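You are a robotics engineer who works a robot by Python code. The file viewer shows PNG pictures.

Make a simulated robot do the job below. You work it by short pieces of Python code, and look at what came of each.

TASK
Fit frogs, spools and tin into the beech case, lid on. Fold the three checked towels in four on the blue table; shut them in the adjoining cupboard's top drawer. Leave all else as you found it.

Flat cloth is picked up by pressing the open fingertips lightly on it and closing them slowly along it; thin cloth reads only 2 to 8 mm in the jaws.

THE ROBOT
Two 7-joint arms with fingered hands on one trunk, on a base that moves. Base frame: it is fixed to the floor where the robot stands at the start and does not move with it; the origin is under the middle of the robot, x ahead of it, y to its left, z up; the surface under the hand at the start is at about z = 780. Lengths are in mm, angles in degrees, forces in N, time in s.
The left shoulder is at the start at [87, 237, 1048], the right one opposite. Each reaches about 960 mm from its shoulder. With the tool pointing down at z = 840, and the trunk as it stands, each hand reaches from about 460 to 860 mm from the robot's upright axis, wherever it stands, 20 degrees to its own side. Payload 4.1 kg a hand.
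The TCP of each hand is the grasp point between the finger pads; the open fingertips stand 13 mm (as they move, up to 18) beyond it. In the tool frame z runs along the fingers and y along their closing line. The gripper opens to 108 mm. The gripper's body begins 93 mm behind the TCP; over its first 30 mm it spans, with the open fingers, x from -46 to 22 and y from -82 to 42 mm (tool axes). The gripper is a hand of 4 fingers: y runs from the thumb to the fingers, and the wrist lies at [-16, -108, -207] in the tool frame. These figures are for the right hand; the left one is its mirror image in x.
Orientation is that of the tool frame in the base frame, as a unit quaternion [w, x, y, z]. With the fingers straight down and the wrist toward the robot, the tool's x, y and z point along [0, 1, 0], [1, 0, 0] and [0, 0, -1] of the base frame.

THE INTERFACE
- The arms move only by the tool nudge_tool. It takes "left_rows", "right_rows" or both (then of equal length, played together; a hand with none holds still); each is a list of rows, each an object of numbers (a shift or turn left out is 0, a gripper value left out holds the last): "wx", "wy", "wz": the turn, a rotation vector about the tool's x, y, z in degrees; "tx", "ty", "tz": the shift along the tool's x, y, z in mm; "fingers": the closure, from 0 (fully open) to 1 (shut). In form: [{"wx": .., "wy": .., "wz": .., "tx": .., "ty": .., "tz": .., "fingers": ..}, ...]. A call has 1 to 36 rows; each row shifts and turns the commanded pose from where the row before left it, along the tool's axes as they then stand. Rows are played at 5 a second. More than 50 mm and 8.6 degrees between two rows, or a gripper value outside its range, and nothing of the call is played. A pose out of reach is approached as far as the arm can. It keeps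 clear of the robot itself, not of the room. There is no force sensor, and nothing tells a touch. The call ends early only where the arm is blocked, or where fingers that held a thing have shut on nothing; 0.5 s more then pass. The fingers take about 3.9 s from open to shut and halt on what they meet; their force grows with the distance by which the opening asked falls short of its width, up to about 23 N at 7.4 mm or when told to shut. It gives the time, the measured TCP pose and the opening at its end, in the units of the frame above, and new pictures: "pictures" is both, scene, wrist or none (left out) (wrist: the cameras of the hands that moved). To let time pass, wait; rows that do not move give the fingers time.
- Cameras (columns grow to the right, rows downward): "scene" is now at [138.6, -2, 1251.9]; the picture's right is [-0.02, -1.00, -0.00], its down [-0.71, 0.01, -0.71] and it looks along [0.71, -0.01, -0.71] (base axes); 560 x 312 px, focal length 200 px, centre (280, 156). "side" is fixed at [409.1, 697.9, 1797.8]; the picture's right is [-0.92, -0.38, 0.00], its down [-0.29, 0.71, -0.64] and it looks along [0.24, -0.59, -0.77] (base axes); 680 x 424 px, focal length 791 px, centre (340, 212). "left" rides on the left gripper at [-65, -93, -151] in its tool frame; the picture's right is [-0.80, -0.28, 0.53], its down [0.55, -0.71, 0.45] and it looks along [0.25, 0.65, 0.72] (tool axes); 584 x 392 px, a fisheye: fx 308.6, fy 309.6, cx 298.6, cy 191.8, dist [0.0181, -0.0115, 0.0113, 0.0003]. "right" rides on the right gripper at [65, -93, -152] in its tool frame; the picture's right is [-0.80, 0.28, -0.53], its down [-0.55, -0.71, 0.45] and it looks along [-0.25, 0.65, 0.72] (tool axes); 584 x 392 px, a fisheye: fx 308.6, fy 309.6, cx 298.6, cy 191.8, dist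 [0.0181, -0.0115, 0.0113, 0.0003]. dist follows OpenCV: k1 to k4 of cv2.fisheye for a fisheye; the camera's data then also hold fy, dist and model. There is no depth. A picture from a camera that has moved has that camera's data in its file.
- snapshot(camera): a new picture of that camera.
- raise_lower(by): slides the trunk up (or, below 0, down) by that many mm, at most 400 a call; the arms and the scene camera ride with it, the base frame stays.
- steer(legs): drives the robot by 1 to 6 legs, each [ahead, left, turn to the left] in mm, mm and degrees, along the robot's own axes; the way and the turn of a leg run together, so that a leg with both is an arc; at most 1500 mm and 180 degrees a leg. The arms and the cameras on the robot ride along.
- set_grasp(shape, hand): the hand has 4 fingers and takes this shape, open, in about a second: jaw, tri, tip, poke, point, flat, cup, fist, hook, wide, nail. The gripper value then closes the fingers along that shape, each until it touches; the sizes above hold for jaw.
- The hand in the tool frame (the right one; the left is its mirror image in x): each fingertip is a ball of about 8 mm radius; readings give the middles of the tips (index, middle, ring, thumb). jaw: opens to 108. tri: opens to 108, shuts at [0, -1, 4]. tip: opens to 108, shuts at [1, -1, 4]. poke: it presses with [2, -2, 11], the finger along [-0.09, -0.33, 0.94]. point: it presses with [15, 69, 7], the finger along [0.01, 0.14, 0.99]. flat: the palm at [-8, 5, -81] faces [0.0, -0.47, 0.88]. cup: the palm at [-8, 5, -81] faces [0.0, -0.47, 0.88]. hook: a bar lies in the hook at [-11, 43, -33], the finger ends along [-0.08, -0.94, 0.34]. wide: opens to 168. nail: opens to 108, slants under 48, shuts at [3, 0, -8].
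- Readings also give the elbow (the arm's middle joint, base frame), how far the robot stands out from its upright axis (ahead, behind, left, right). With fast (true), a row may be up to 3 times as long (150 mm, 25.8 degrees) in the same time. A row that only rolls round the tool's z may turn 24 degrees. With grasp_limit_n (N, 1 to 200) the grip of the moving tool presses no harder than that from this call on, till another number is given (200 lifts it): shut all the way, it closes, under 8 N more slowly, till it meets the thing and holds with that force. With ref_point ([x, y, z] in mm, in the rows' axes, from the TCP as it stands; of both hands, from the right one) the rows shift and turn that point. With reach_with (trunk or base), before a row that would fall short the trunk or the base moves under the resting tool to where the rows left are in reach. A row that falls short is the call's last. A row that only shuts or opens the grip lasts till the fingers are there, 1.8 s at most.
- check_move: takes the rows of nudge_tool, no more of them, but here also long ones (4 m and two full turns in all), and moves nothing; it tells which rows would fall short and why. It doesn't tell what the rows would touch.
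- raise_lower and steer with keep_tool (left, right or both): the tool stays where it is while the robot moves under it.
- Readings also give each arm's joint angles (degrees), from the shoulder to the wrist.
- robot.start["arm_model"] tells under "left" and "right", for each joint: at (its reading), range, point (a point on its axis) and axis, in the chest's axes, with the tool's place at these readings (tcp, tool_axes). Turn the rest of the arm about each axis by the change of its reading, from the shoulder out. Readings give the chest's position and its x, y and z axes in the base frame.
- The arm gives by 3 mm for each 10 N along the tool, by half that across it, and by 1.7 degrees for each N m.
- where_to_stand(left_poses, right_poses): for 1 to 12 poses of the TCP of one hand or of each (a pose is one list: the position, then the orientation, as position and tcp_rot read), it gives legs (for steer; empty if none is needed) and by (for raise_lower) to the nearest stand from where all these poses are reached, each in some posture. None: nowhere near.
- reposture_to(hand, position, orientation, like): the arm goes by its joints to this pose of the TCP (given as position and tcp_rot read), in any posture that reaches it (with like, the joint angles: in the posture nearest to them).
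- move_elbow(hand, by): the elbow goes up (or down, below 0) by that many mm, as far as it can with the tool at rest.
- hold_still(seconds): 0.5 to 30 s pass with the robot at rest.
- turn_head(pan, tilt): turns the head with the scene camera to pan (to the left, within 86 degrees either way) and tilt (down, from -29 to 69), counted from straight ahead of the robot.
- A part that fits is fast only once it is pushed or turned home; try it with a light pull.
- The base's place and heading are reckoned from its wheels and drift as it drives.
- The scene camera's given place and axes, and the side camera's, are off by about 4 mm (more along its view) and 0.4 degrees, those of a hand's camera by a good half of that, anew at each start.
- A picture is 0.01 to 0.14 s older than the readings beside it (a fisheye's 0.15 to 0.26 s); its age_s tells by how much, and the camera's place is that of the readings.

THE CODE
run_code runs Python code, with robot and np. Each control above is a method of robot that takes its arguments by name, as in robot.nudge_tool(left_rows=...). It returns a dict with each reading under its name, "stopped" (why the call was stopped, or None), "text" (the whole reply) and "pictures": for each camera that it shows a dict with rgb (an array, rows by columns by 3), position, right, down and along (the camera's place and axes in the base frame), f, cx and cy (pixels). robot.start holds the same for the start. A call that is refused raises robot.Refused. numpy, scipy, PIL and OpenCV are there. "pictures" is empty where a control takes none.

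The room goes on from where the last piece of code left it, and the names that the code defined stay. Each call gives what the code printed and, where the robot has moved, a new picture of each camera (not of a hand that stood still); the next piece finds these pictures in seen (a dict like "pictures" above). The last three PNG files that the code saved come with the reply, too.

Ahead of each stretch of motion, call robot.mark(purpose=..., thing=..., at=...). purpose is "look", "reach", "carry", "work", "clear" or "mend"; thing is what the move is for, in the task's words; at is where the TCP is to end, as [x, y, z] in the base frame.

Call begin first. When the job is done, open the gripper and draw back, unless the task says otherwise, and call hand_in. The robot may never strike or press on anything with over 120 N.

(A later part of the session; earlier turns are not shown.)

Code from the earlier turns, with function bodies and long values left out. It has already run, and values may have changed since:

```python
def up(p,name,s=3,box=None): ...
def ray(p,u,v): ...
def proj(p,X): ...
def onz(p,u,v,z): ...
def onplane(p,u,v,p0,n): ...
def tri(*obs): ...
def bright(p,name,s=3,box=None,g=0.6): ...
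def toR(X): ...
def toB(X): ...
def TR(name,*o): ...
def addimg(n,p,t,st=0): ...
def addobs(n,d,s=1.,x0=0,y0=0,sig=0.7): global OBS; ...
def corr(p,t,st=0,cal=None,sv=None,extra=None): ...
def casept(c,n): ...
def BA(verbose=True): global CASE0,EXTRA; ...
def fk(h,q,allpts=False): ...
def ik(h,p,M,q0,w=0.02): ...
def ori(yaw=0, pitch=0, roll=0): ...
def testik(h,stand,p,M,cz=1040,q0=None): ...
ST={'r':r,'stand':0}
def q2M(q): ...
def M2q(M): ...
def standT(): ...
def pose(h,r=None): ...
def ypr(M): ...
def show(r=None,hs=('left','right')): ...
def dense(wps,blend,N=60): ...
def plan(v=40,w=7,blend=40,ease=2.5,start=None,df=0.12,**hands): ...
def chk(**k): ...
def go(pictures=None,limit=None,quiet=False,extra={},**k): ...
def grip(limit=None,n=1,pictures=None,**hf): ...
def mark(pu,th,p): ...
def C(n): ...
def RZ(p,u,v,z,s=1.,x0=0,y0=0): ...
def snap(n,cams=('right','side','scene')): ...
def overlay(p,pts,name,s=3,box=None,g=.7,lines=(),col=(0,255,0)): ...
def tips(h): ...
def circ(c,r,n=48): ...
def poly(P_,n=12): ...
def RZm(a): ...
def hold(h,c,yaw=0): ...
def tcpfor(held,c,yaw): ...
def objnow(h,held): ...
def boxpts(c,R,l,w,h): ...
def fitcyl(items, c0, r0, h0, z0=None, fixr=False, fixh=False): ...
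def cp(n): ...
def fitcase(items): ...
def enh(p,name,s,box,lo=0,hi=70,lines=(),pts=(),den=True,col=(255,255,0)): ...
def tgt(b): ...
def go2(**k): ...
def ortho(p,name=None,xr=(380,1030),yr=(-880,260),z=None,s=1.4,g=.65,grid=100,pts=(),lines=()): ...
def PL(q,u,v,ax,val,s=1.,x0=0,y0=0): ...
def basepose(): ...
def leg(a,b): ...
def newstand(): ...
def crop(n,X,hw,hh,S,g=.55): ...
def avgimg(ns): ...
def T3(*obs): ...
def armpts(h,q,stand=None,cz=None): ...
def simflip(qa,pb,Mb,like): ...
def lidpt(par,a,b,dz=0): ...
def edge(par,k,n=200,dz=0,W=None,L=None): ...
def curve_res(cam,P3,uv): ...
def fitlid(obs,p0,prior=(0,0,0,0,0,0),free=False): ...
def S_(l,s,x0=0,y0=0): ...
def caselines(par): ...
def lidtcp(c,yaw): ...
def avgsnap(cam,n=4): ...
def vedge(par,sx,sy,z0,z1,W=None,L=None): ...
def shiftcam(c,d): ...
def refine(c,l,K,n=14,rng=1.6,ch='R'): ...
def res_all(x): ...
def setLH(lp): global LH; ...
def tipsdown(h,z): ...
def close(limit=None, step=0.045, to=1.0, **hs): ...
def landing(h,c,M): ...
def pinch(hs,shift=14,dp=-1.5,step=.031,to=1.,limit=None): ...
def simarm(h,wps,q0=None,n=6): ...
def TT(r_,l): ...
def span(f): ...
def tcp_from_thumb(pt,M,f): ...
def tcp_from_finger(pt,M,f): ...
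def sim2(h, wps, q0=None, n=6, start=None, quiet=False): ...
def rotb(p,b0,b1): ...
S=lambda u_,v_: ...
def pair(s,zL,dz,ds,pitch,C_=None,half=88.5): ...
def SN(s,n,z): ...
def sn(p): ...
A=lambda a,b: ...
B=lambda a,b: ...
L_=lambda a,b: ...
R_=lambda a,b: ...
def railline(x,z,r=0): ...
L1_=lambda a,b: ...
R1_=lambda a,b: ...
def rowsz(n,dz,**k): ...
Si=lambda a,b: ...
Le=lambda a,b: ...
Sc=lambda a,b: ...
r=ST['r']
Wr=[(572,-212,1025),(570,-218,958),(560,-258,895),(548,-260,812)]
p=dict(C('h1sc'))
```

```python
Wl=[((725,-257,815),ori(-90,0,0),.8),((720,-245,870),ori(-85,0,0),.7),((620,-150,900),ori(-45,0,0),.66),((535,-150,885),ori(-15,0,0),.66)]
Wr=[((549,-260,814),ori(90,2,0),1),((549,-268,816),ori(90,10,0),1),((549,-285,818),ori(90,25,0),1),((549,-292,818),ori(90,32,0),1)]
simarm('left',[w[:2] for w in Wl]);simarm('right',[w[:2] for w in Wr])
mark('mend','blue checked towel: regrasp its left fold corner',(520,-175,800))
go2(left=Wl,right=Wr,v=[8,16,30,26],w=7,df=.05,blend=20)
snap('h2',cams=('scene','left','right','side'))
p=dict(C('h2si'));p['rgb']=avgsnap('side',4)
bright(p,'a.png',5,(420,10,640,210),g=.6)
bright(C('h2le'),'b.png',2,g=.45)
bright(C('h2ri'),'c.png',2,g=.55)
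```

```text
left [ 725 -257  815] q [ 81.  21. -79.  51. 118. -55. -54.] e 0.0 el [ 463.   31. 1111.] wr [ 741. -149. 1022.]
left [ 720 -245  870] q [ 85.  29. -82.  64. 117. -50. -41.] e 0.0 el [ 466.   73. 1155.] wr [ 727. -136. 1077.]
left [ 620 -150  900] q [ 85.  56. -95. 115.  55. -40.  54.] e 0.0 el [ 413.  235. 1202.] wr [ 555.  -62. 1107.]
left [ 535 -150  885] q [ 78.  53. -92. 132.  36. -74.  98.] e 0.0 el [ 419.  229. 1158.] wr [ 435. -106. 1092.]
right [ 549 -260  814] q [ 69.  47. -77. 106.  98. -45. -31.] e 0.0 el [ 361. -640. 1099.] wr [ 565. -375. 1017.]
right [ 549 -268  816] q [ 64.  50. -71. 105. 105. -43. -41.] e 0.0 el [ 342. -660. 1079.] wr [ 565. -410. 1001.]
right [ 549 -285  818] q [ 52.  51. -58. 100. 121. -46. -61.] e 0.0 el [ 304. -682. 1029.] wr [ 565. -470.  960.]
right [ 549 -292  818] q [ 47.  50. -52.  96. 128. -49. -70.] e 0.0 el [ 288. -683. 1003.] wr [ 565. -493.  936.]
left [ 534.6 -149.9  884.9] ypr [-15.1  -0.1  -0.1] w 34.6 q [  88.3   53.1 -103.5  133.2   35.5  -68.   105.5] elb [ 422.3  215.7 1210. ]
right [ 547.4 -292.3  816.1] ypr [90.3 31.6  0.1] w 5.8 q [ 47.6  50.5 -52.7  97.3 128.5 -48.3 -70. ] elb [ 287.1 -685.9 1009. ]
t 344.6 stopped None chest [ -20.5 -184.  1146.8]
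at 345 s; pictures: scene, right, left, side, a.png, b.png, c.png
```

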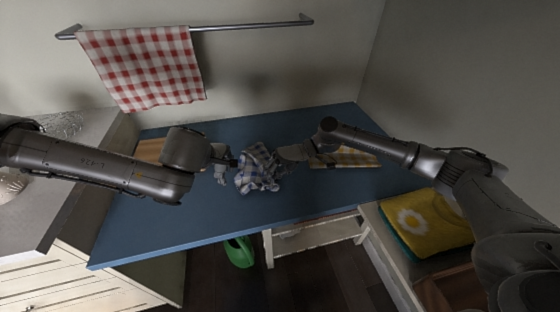

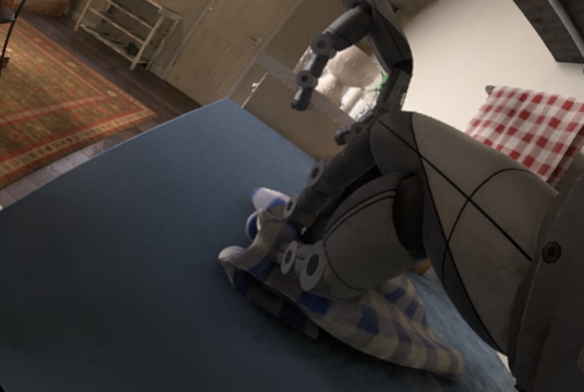

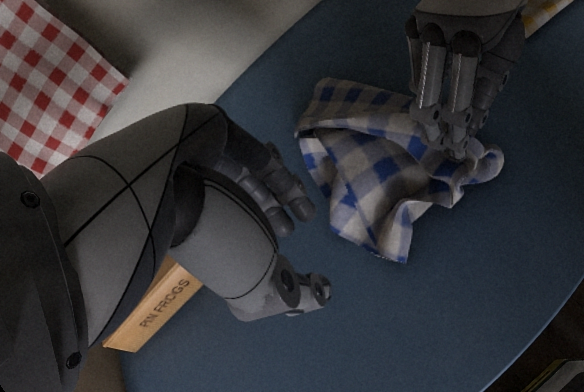

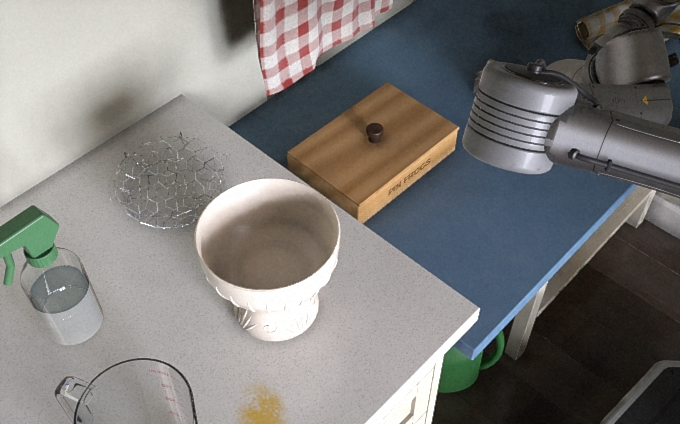

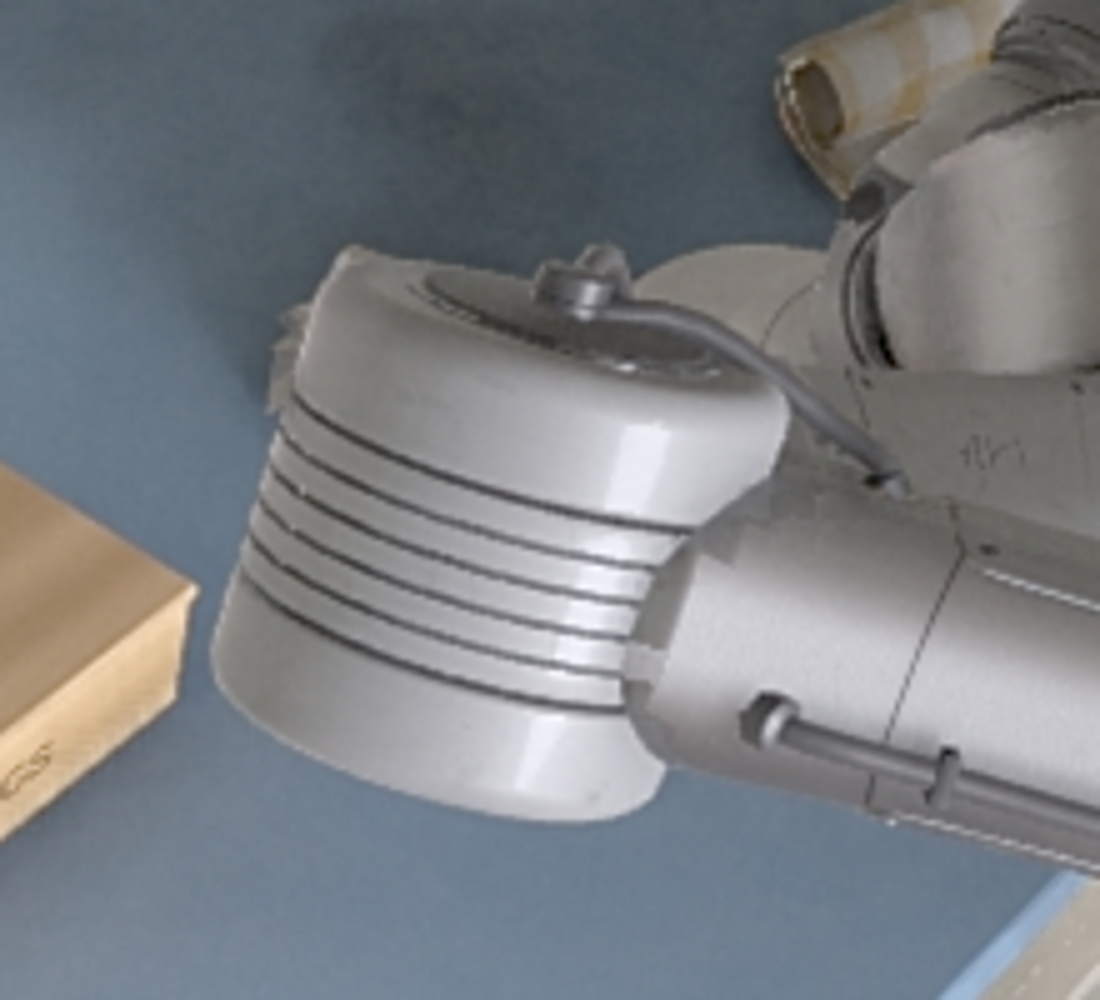

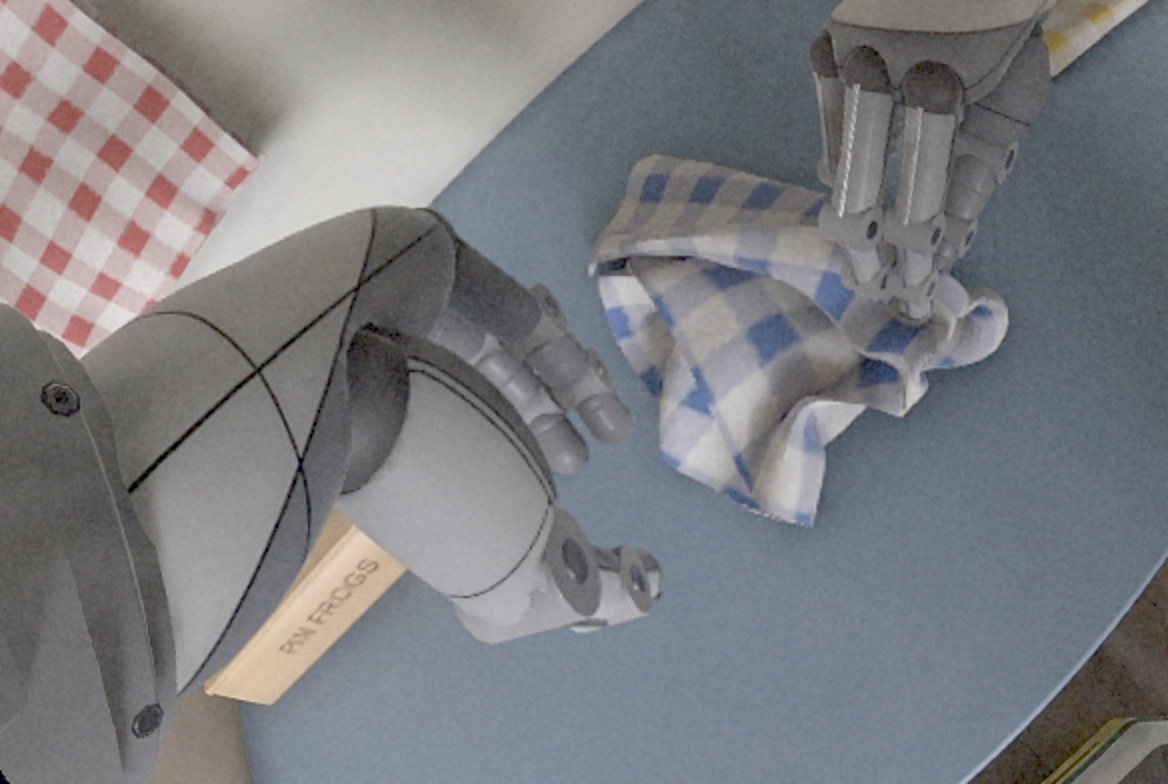

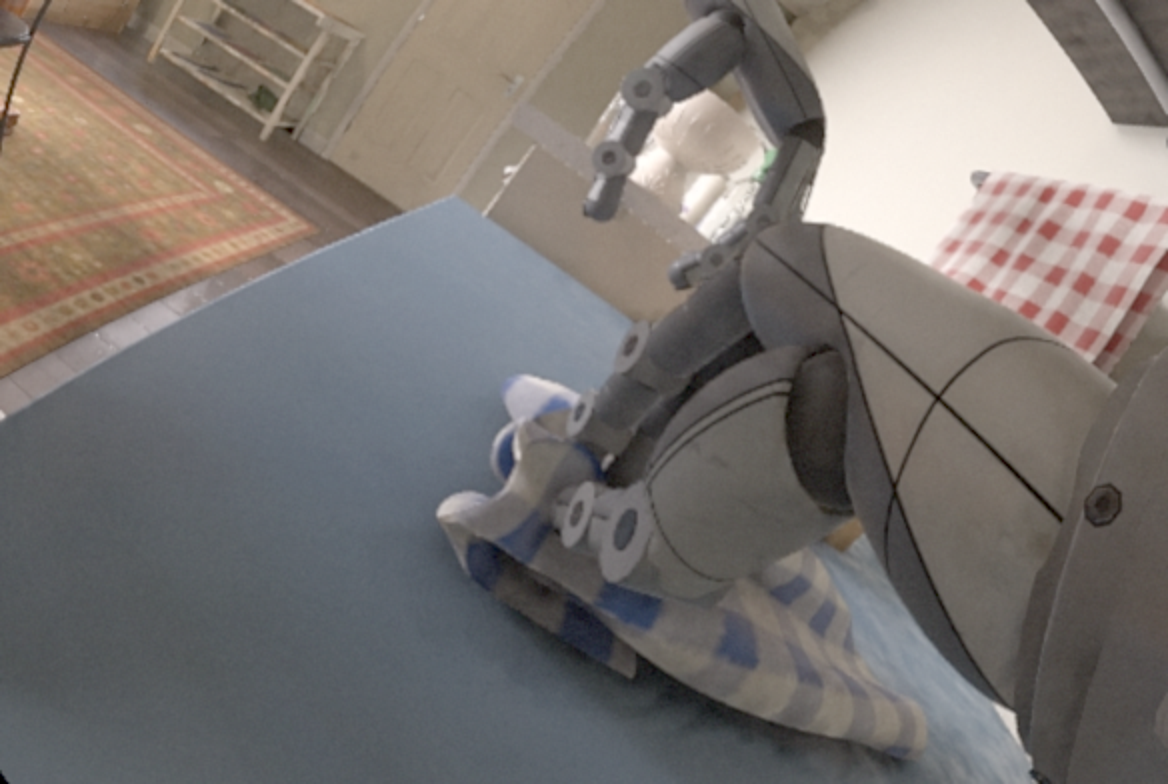

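```python
p=dict(C('h2le'));p['rgb']=avgsnap('left',8)
bright(p,'a.png',5,(285,65,515,280),g=.45)
ortho(p,'b.png',xr=(470,790),yr=(-400,-120),z=803,s=3.5,grid=20,g=.45)
p=dict(C('h2sc'));p['rgb']=avgsnap('scene',8)
bright(p,'c.png',14,(222,130,298,205),g=.5)
print(T3(('h2le',812,522,2,0,0),('h2ri',505,385,2,0,0)))
```

```text
(array([ 518.4, -193.6,  795.5]), [0.9, 0.9])
at 345 s; pictures: a.png, b.png, c.png
```

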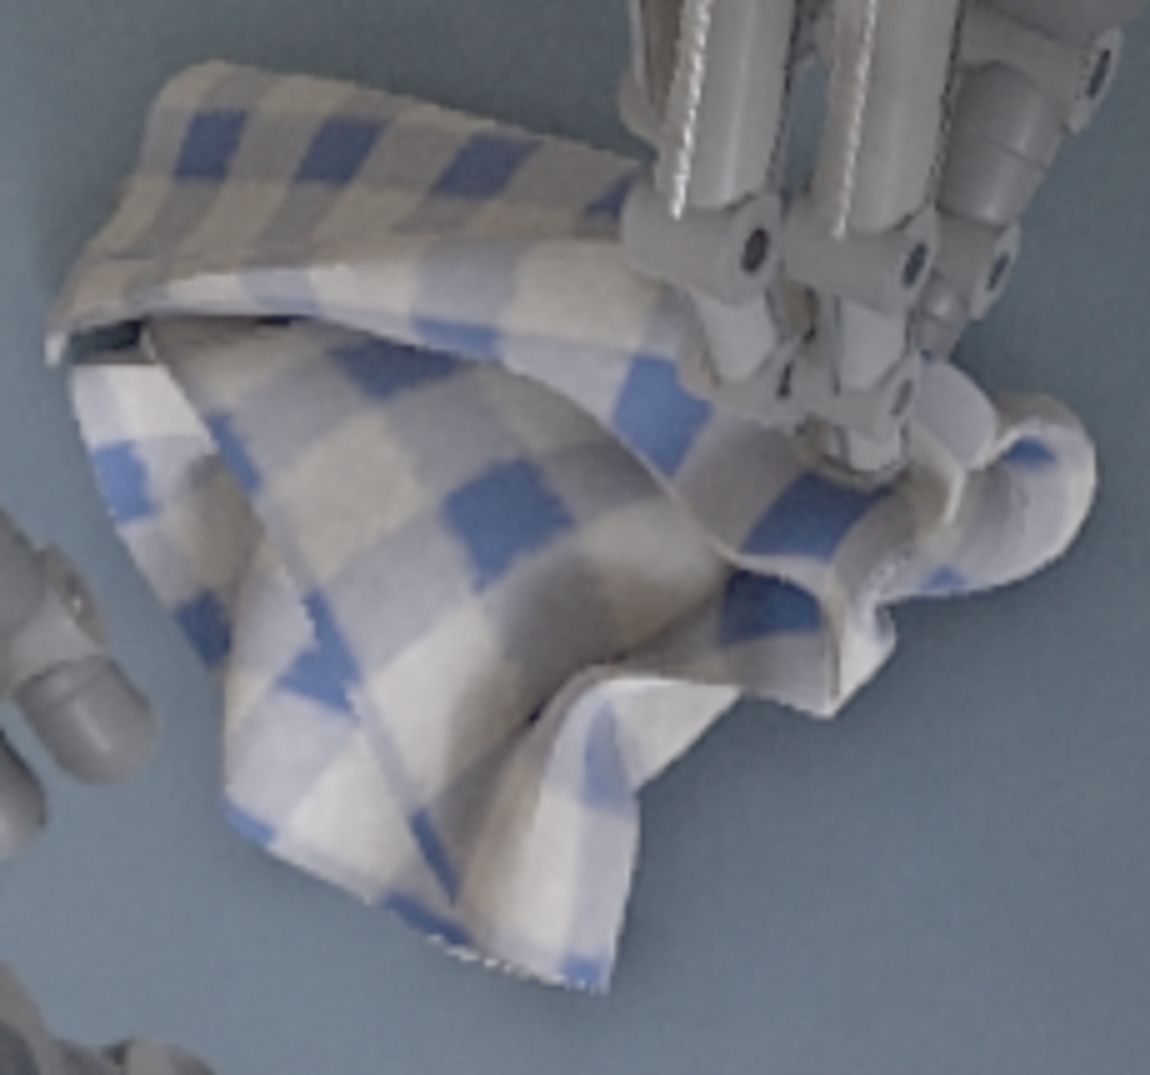

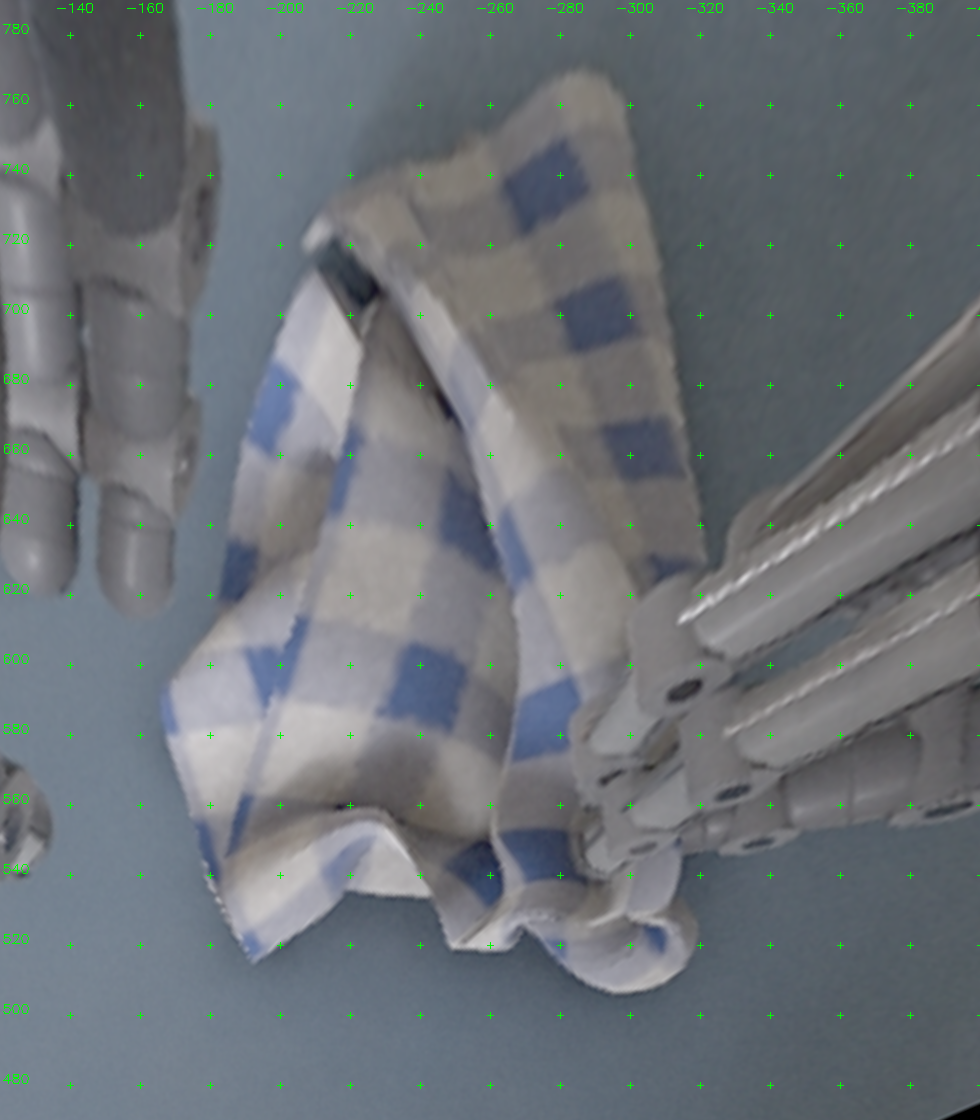

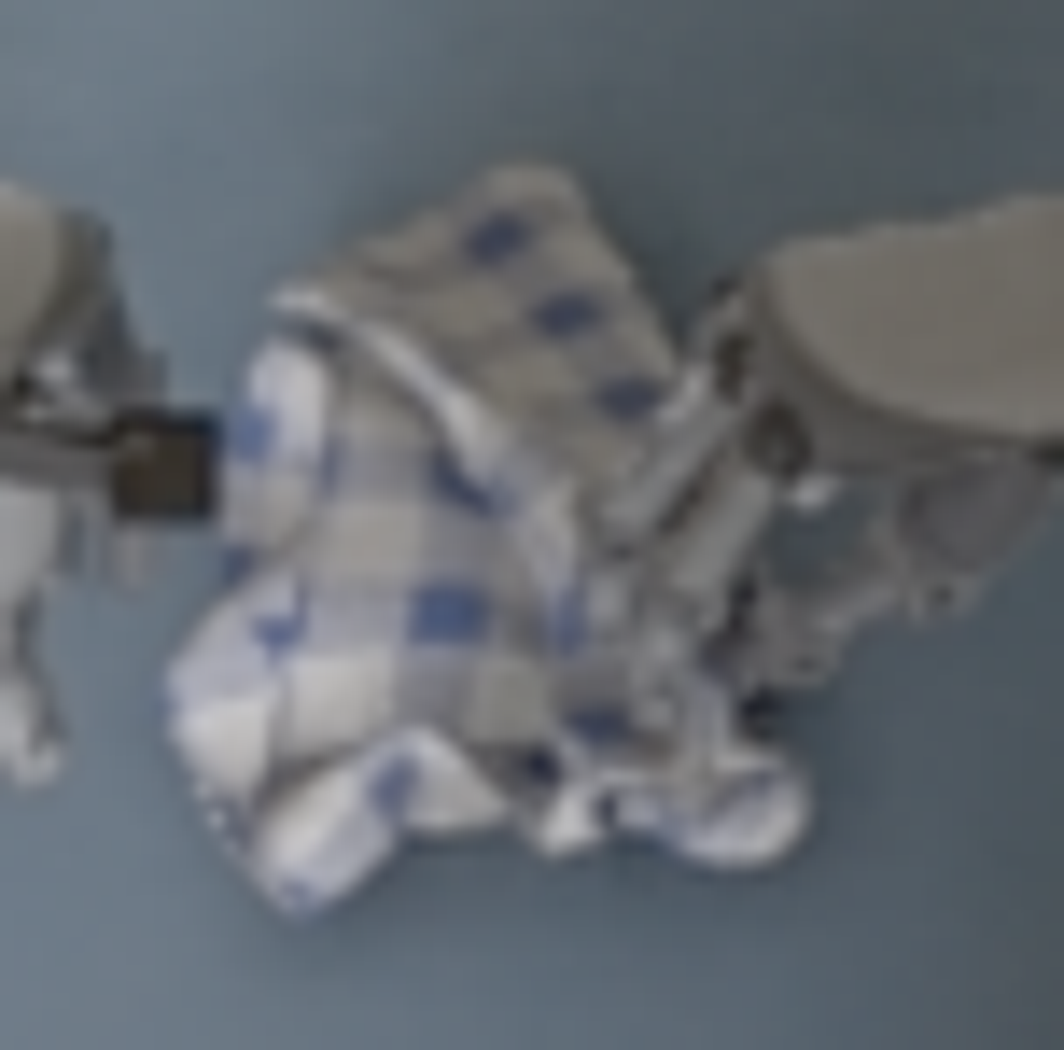

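```python
ML=ori(14,1.5,0);fL=.6
L2=tcp_from_thumb((508,-209,793.5),ML,fL);L3=tcp_from_thumb((523,-205,793),ML,1)
print(L2,L2+ML@[0,span(fL)/2,4.3],L3)
simarm('left',[(L2+[0,0,45],ML),(L2,ML)])
go2(left=[(L2+[0,2,42],ML,fL),(L2,ML,fL)],v=[20,10],blend=12)
go2(left=[(L3,ML,1)],v=8,df=.032,ease=0)
r=ST['r'];print(r['left_fingertips'])
snap('h3',cams=('scene','left','right'))
bright(C('h3le'),'a.png',3,(220,40,584,392),g=.45)
bright(C('h3ri'),'b.png',3,(150,60,480,392),g=.55)
```

```text
[ 536.7 -201.8  797. ] [ 565.7 -194.6  793.5] [ 531.2 -203.   795.9]
left [ 537. -202.  842.] q [  85.   34. -101.  123.   44.  -91.  133.] e 0.0 el [ 460.  108. 1158.] wr [ 423. -214. 1046.]
left [ 537. -202.  797.] q [  82.   32. -104.  119.   40.  -89.  134.] e 0.0 el [ 460.  102. 1127.] wr [ 423. -214. 1001.]
left [ 537.4 -201.5  797.4] ypr [14.   1.7  0. ] w 41.6 q [  81.8   32.3 -103.7  120.3   39.2  -90.1  134.1] elb [ 459.7  103.7 1127. ]
t 347.3 stopped None chest [ -20.4 -184.7 1147.1]
left [ 531.2 -203.5  796. ] ypr [14.1  1.7  0. ] w 9.6 q [  81.5   31.8 -103.7  120.9   39.   -91.   134.9] elb [ 459.4  101.5 1124. ]
t 351.8 stopped None chest [ -20.5 -184.6 1147.2]
[[-7.8, 12.5, 4.0], [8.4, 13.0, 3.3], [27.1, 8.8, -0.2], [-2.1, -3.2, -0.2]]
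at 352 s; pictures: scene, left, side, a.png, b.png
```

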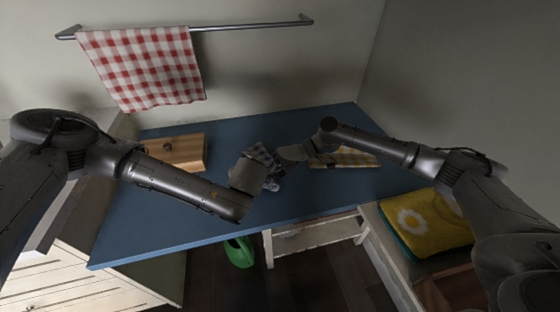

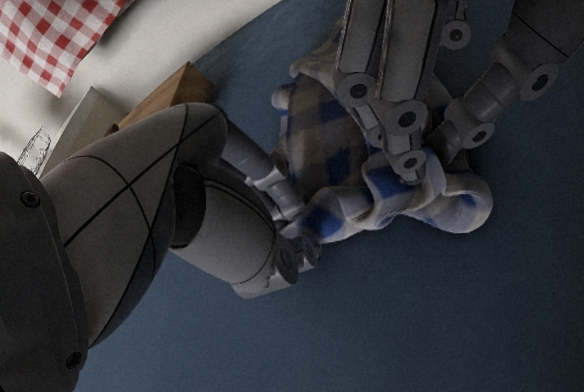

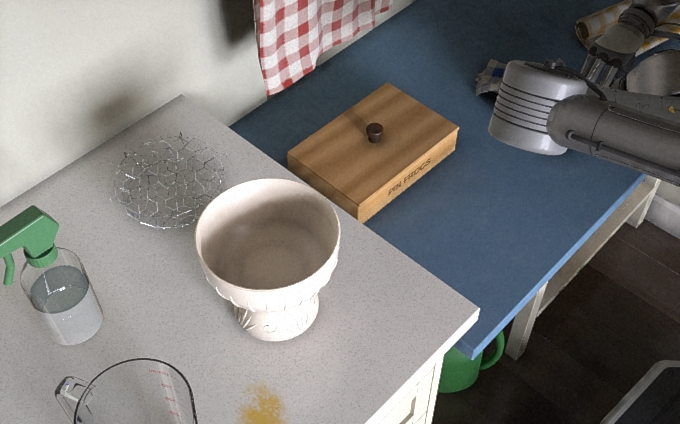

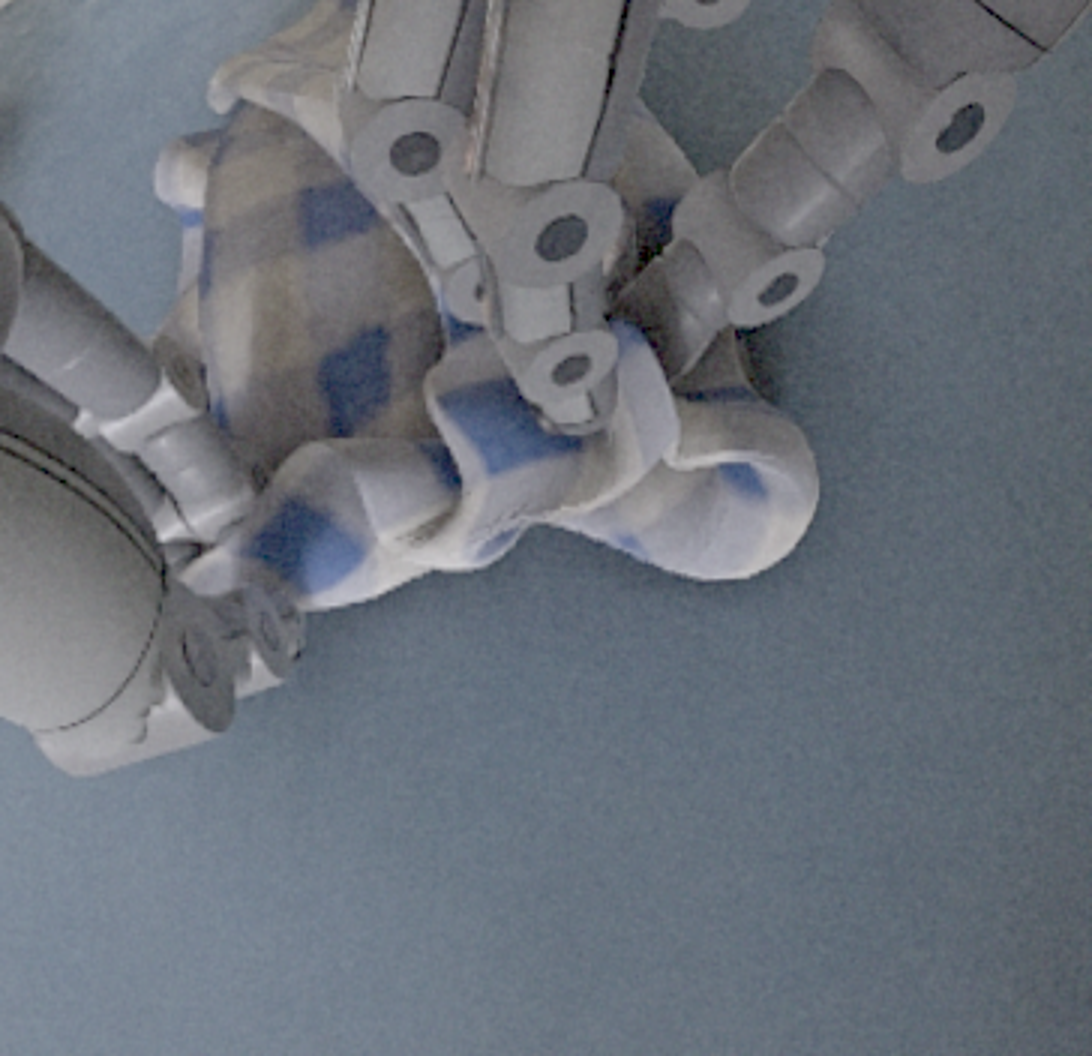

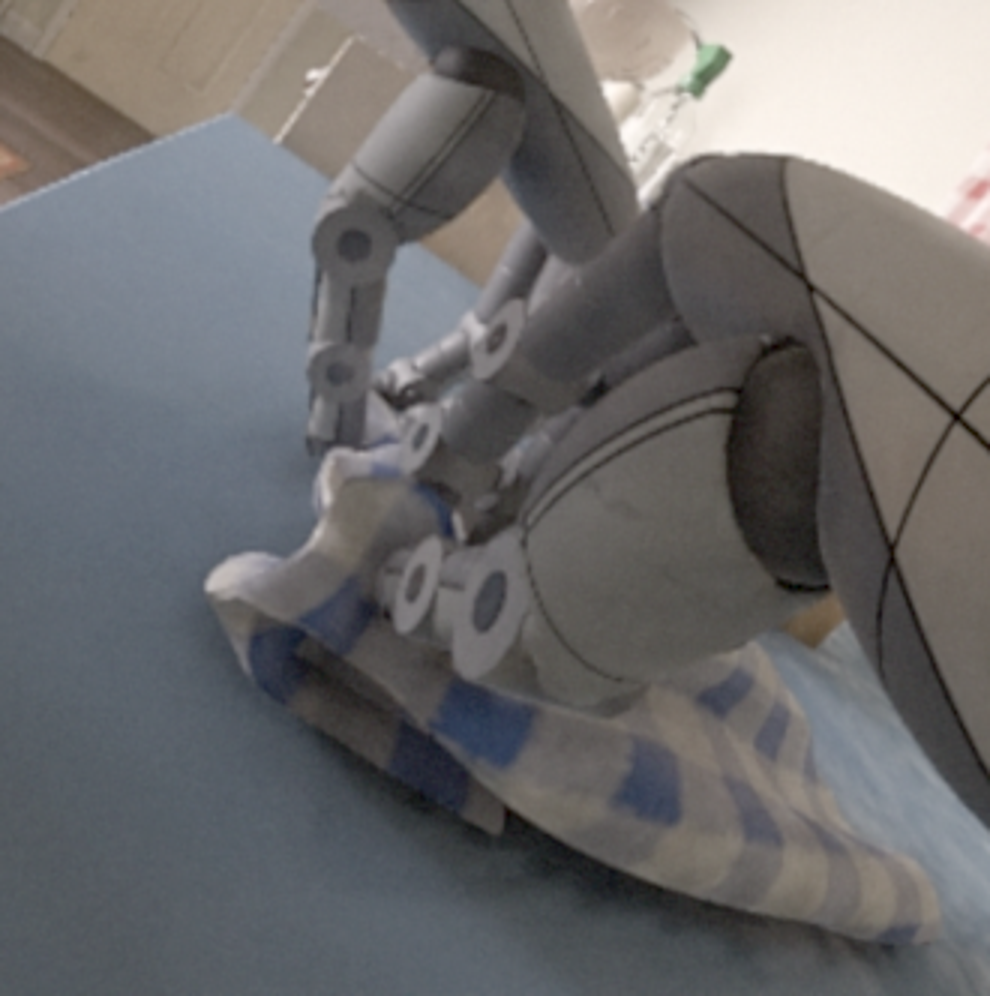

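```python
Wl=[((533,-188,850),ori(8,2,0),1),((520,-160,1000),ori(-5,5,0),1),((515,-160,1120),ori(-10,10,0),1)]
Wr=[((545,-296,860),ori(90,30,0),1),((530,-274,1000),ori(85,28,0),1),((525,-276,1115),ori(80,28,0),1)]
simarm('left',[w[:2] for w in Wl]);simarm('right',[w[:2] for w in Wr])
mark('mend','blue checked towel: hang it out',(525,-276,1115))
go2(left=Wl,right=Wr,v=[16,30,30],blend=40)
r=ST['r'];print(r['left_fingertips'],r['right_fingertips'])
snap('h4',cams=('scene','left','right','side'))
bright(C('h4le'),'a.png',2,g=.45)
bright(C('h4ri'),'b.png',2,g=.55)
p=dict(C('h4sc'));p['rgb']=avgsnap('scene',6)
bright(p,'c.png',5,(150,30,370,240),g=.55)
```

```text
left [ 533 -188  850] q [  86.   38. -102.  127.   40.  -88.  128.] e 0.0 el [ 455.  132. 1168.] wr [ 416. -188. 1053.]
left [ 520 -160 1000] q [ 98.  54. -94. 140.  50. -82. 113.] e 0.0 el [ 415.  200. 1276.] wr [ 396. -133. 1197.]
left [ 515 -160 1120] q [103.  60. -78. 141.  62. -85. 101.] e 0.0 el [ 389.  224. 1313.] wr [ 377. -119. 1305.]
right [ 545 -296  860] q [ 51.  54. -53. 101. 128. -48. -64.] e 0.0 el [ 291. -697. 1038.] wr [ 561. -493.  985.]
right [ 530 -274 1000] q [ 65.  63. -56. 116. 124. -39. -40.] e 0.0 el [ 295. -718. 1136.] wr [ 529. -467. 1132.]
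right [ 525 -276 1115] q [ 76.  69. -54. 119. 125. -38. -25.] e 0.0 el [ 284. -725. 1207.] wr [ 507. -469. 1247.]
left [ 515.2 -160.  1120. ] ypr [-9.9  9.7  0.1] w 8.6 q [109.4  61.  -84.7 141.3  63.1 -80.8 103.8] elb [ 374.   222.3 1344. ]
right [ 525.4 -276.7 1115. ] ypr [79.8 28.2  0.2] w 2.6 q [ 76.5  69.6 -53.9 120.2 125.4 -37.9 -24.9] elb [ 280.9 -726.7 1209. ]
t 355.5 stopped None chest [ -20.8 -184.3 1147.4]
[[-10.3, 12.0, 3.7], [10.6, 11.6, 3.0], [26.1, 8.8, 0.2], [-2.3, -2.2, -1.3]] [[8.7, 11.8, 4.3], [-11.4, 7.9, 3.9], [-27.1, -3.7, -71.2], [2.8, -3.8, 1.1]]
at 356 s; pictures: scene, right, left, side, a.png, b.png, c.png
```

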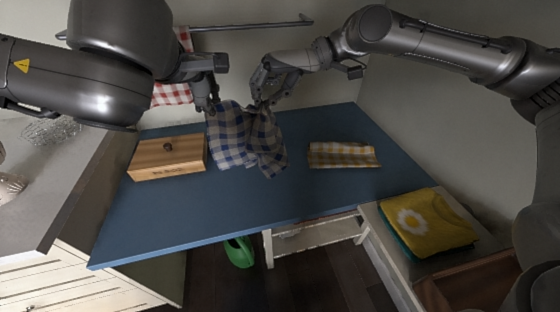

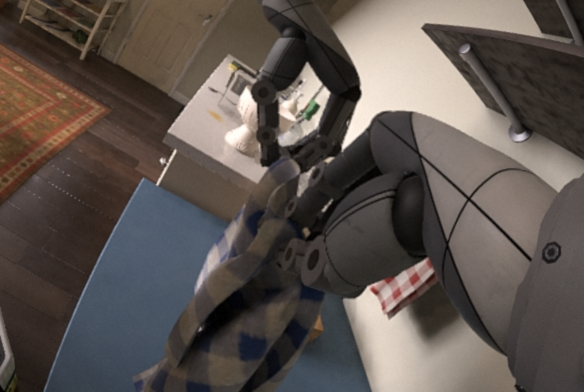

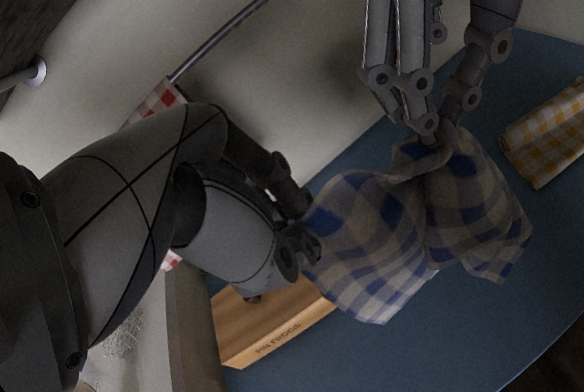

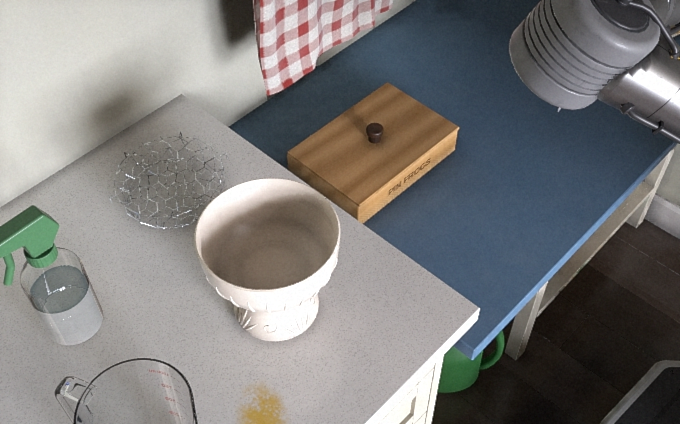

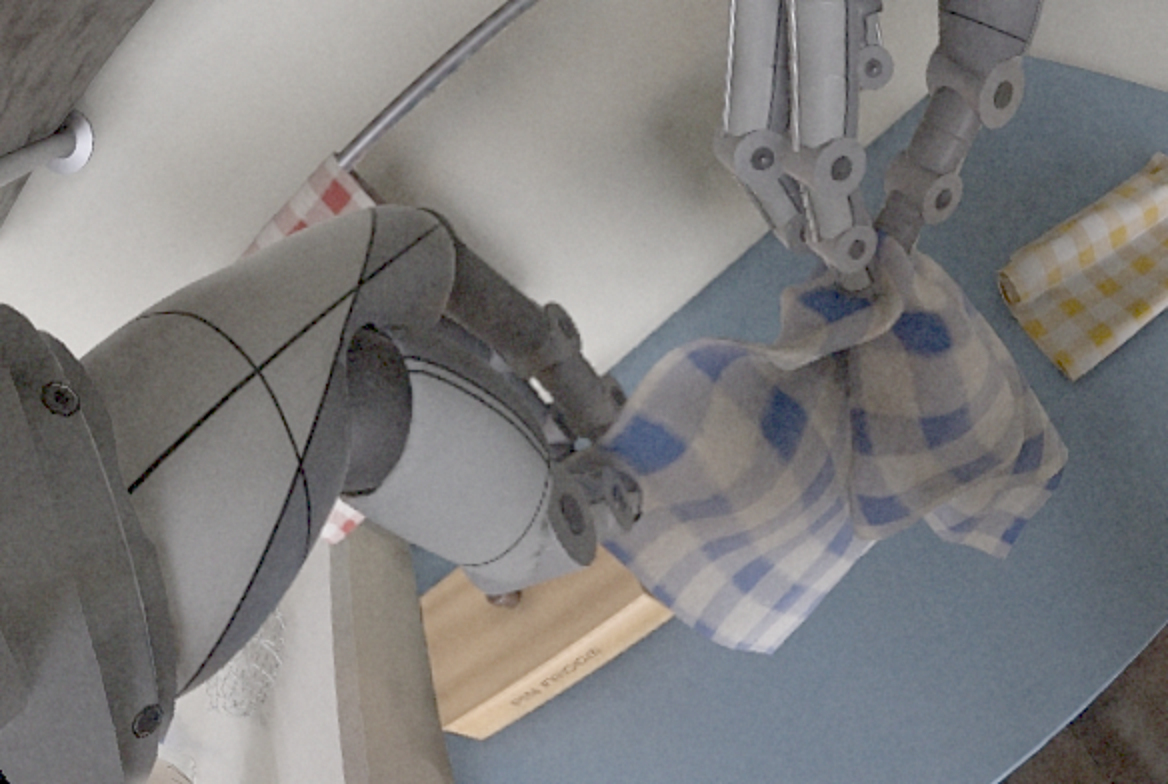

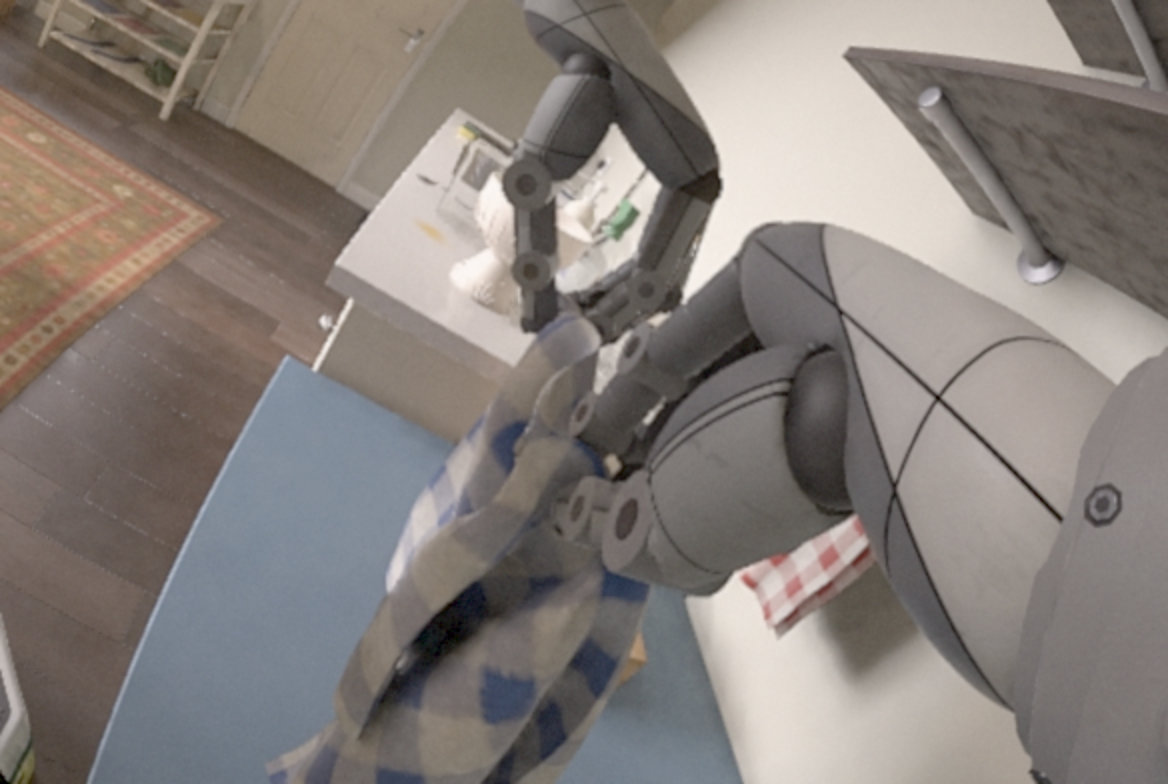

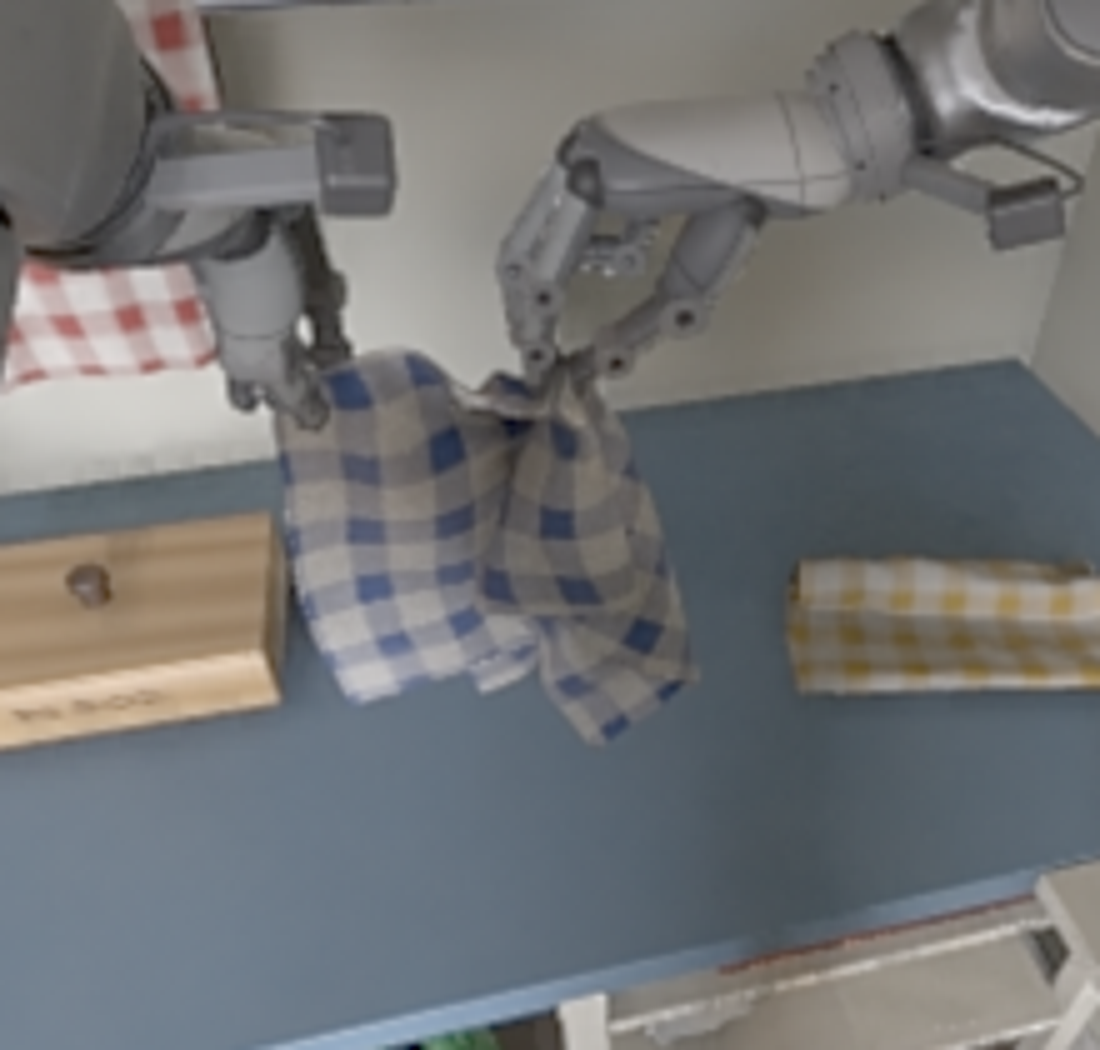

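```python
Sc=lambda a,b:('h4sc',a,b,5,150,30);Le=lambda a,b:('h4le',a,b,2,0,0)
print(T3(Sc(600,742),Le(1005,557)),T3(Sc(693,678),Le(1066,470)),T3(Sc(365,702),Le(765,652)),T3(Sc(578,592),Le(940,430)),T3(Sc(497,585),Le(880,510)))
Wr=[((500,-365,1105),ori(80,28,0),1),((560,-340,1050),ori(80,28,0),1),((715,-275,850),ori(80,22,0),1),((750,-262,818),ori(80,18,0),1)]
Wl=[((490,-250,1110),ori(-15,5,0),1),((555,-225,1050),ori(-12,5,0),1),((715,-160,845),ori(-10,-8,0),1),((752,-146,812),ori(-10,-15,0),1)]
simarm('left',[w[:2] for w in Wl]);simarm('right',[w[:2] for w in Wr])
```

```text
(array([ 495. , -279.9,  884.5]), [3.7, 3.7]) (array([ 493.5, -333.2,  926.4]), [0.2, 0.2]) (array([ 539.1, -141.1,  908.5]), [2.4, 2.4]) (array([ 542.4, -282.5,  968.1]), [7.0, 7.0]) (array([ 516.7, -231.7, 1002.5]), [2.2, 2.2])
left [ 490 -250 1110] q [112.  47. -83. 134.  69. -80. 105.] e 0.0 el [ 408.  137. 1352.] wr [ 373. -202. 1307.]
left [ 555 -225 1050] q [104.  48. -90. 128.  58. -76. 102.] e 0.0 el [ 424.  155. 1302.] wr [ 435. -183. 1247.]
left [ 715 -160  845] q [ 86.  39. -98.  90.  62. -54.  77.] e 0.0 el [ 454.  137. 1174.] wr [ 641. -130. 1065.]
left [ 752 -146  812] q [ 84.  32. -97.  72.  77. -53.  59.] e 0.0 el [ 461.   97. 1148.] wr [ 705. -121. 1040.]
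right [ 500 -365 1105] q [ 66.  79. -45. 119. 138. -46. -39.] e 0.0 el [ 215. -768. 1200.] wr [ 482. -558. 1237.]
right [ 560 -340 1050] q [ 66.  69. -50. 110. 132. -45. -42.] e 0.0 el [ 269. -738. 1163.] wr [ 542. -533. 1182.]
right [ 715 -275  850] q [ 66.  35. -57.  64. 122. -54. -63.] e 0.0 el [ 385. -577. 1059.] wr [ 700. -453. 1001.]
right [ 750 -262  818] q [ 70.  24. -56.  43. 120. -60. -71.] e 0.0 el [ 411. -501. 1060.] wr [ 737. -429.  981.]
at 356 s; pictures: none, as the robot has not moved
```

```python
Wr=[((500,-360,1075),ori(80,28,0),1),((565,-338,1015),ori(80,28,0),1),((712,-278,850),ori(80,22,0),1),((745,-264,818),ori(80,18,0),1)]
Wl=[((490,-245,1080),ori(-15,5,0),1),((560,-223,1015),ori(-12,5,0),1),((712,-163,845),ori(-10,-8,0),1),((747,-148,812),ori(-10,-15,0),1)]
mark('mend','blue checked towel: lay it out',(745,-264,818))
go2(left=Wl,right=Wr,v=[26,26,26,16],blend=25)
snap('h5',cams=('scene','left','right','side'))
bright(C('h5le'),'a.png',2,g=.45)
bright(C('h5ri'),'b.png',2,g=.55)
p=dict(C('h5sc'));p['rgb']=avgsnap('scene',8)
bright(p,'c.png',8,(190,100,340,220),g=.5)
```

```text
left [ 748.3 -148.4  812.4] ypr [-10.3 -14.7  -0.1] w 8.0 q [ 85.1  33.8 -97.7  75.7  75.3 -52.6  61.8] elb [ 461.5  104.4 1156. ]
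right [ 745.9 -264.2  819.3] ypr [80.1 18.1 -0.2] w 2.6 q [ 68.9  27.6 -57.   50.9 119.  -57.6 -67.4] elb [ 404.7 -525.9 1058. ]
t 362.1 stopped None chest [ -18.9 -184.  1147.5]
at 362 s; pictures: scene, right, left, side, a.png, b.png, c.png
```

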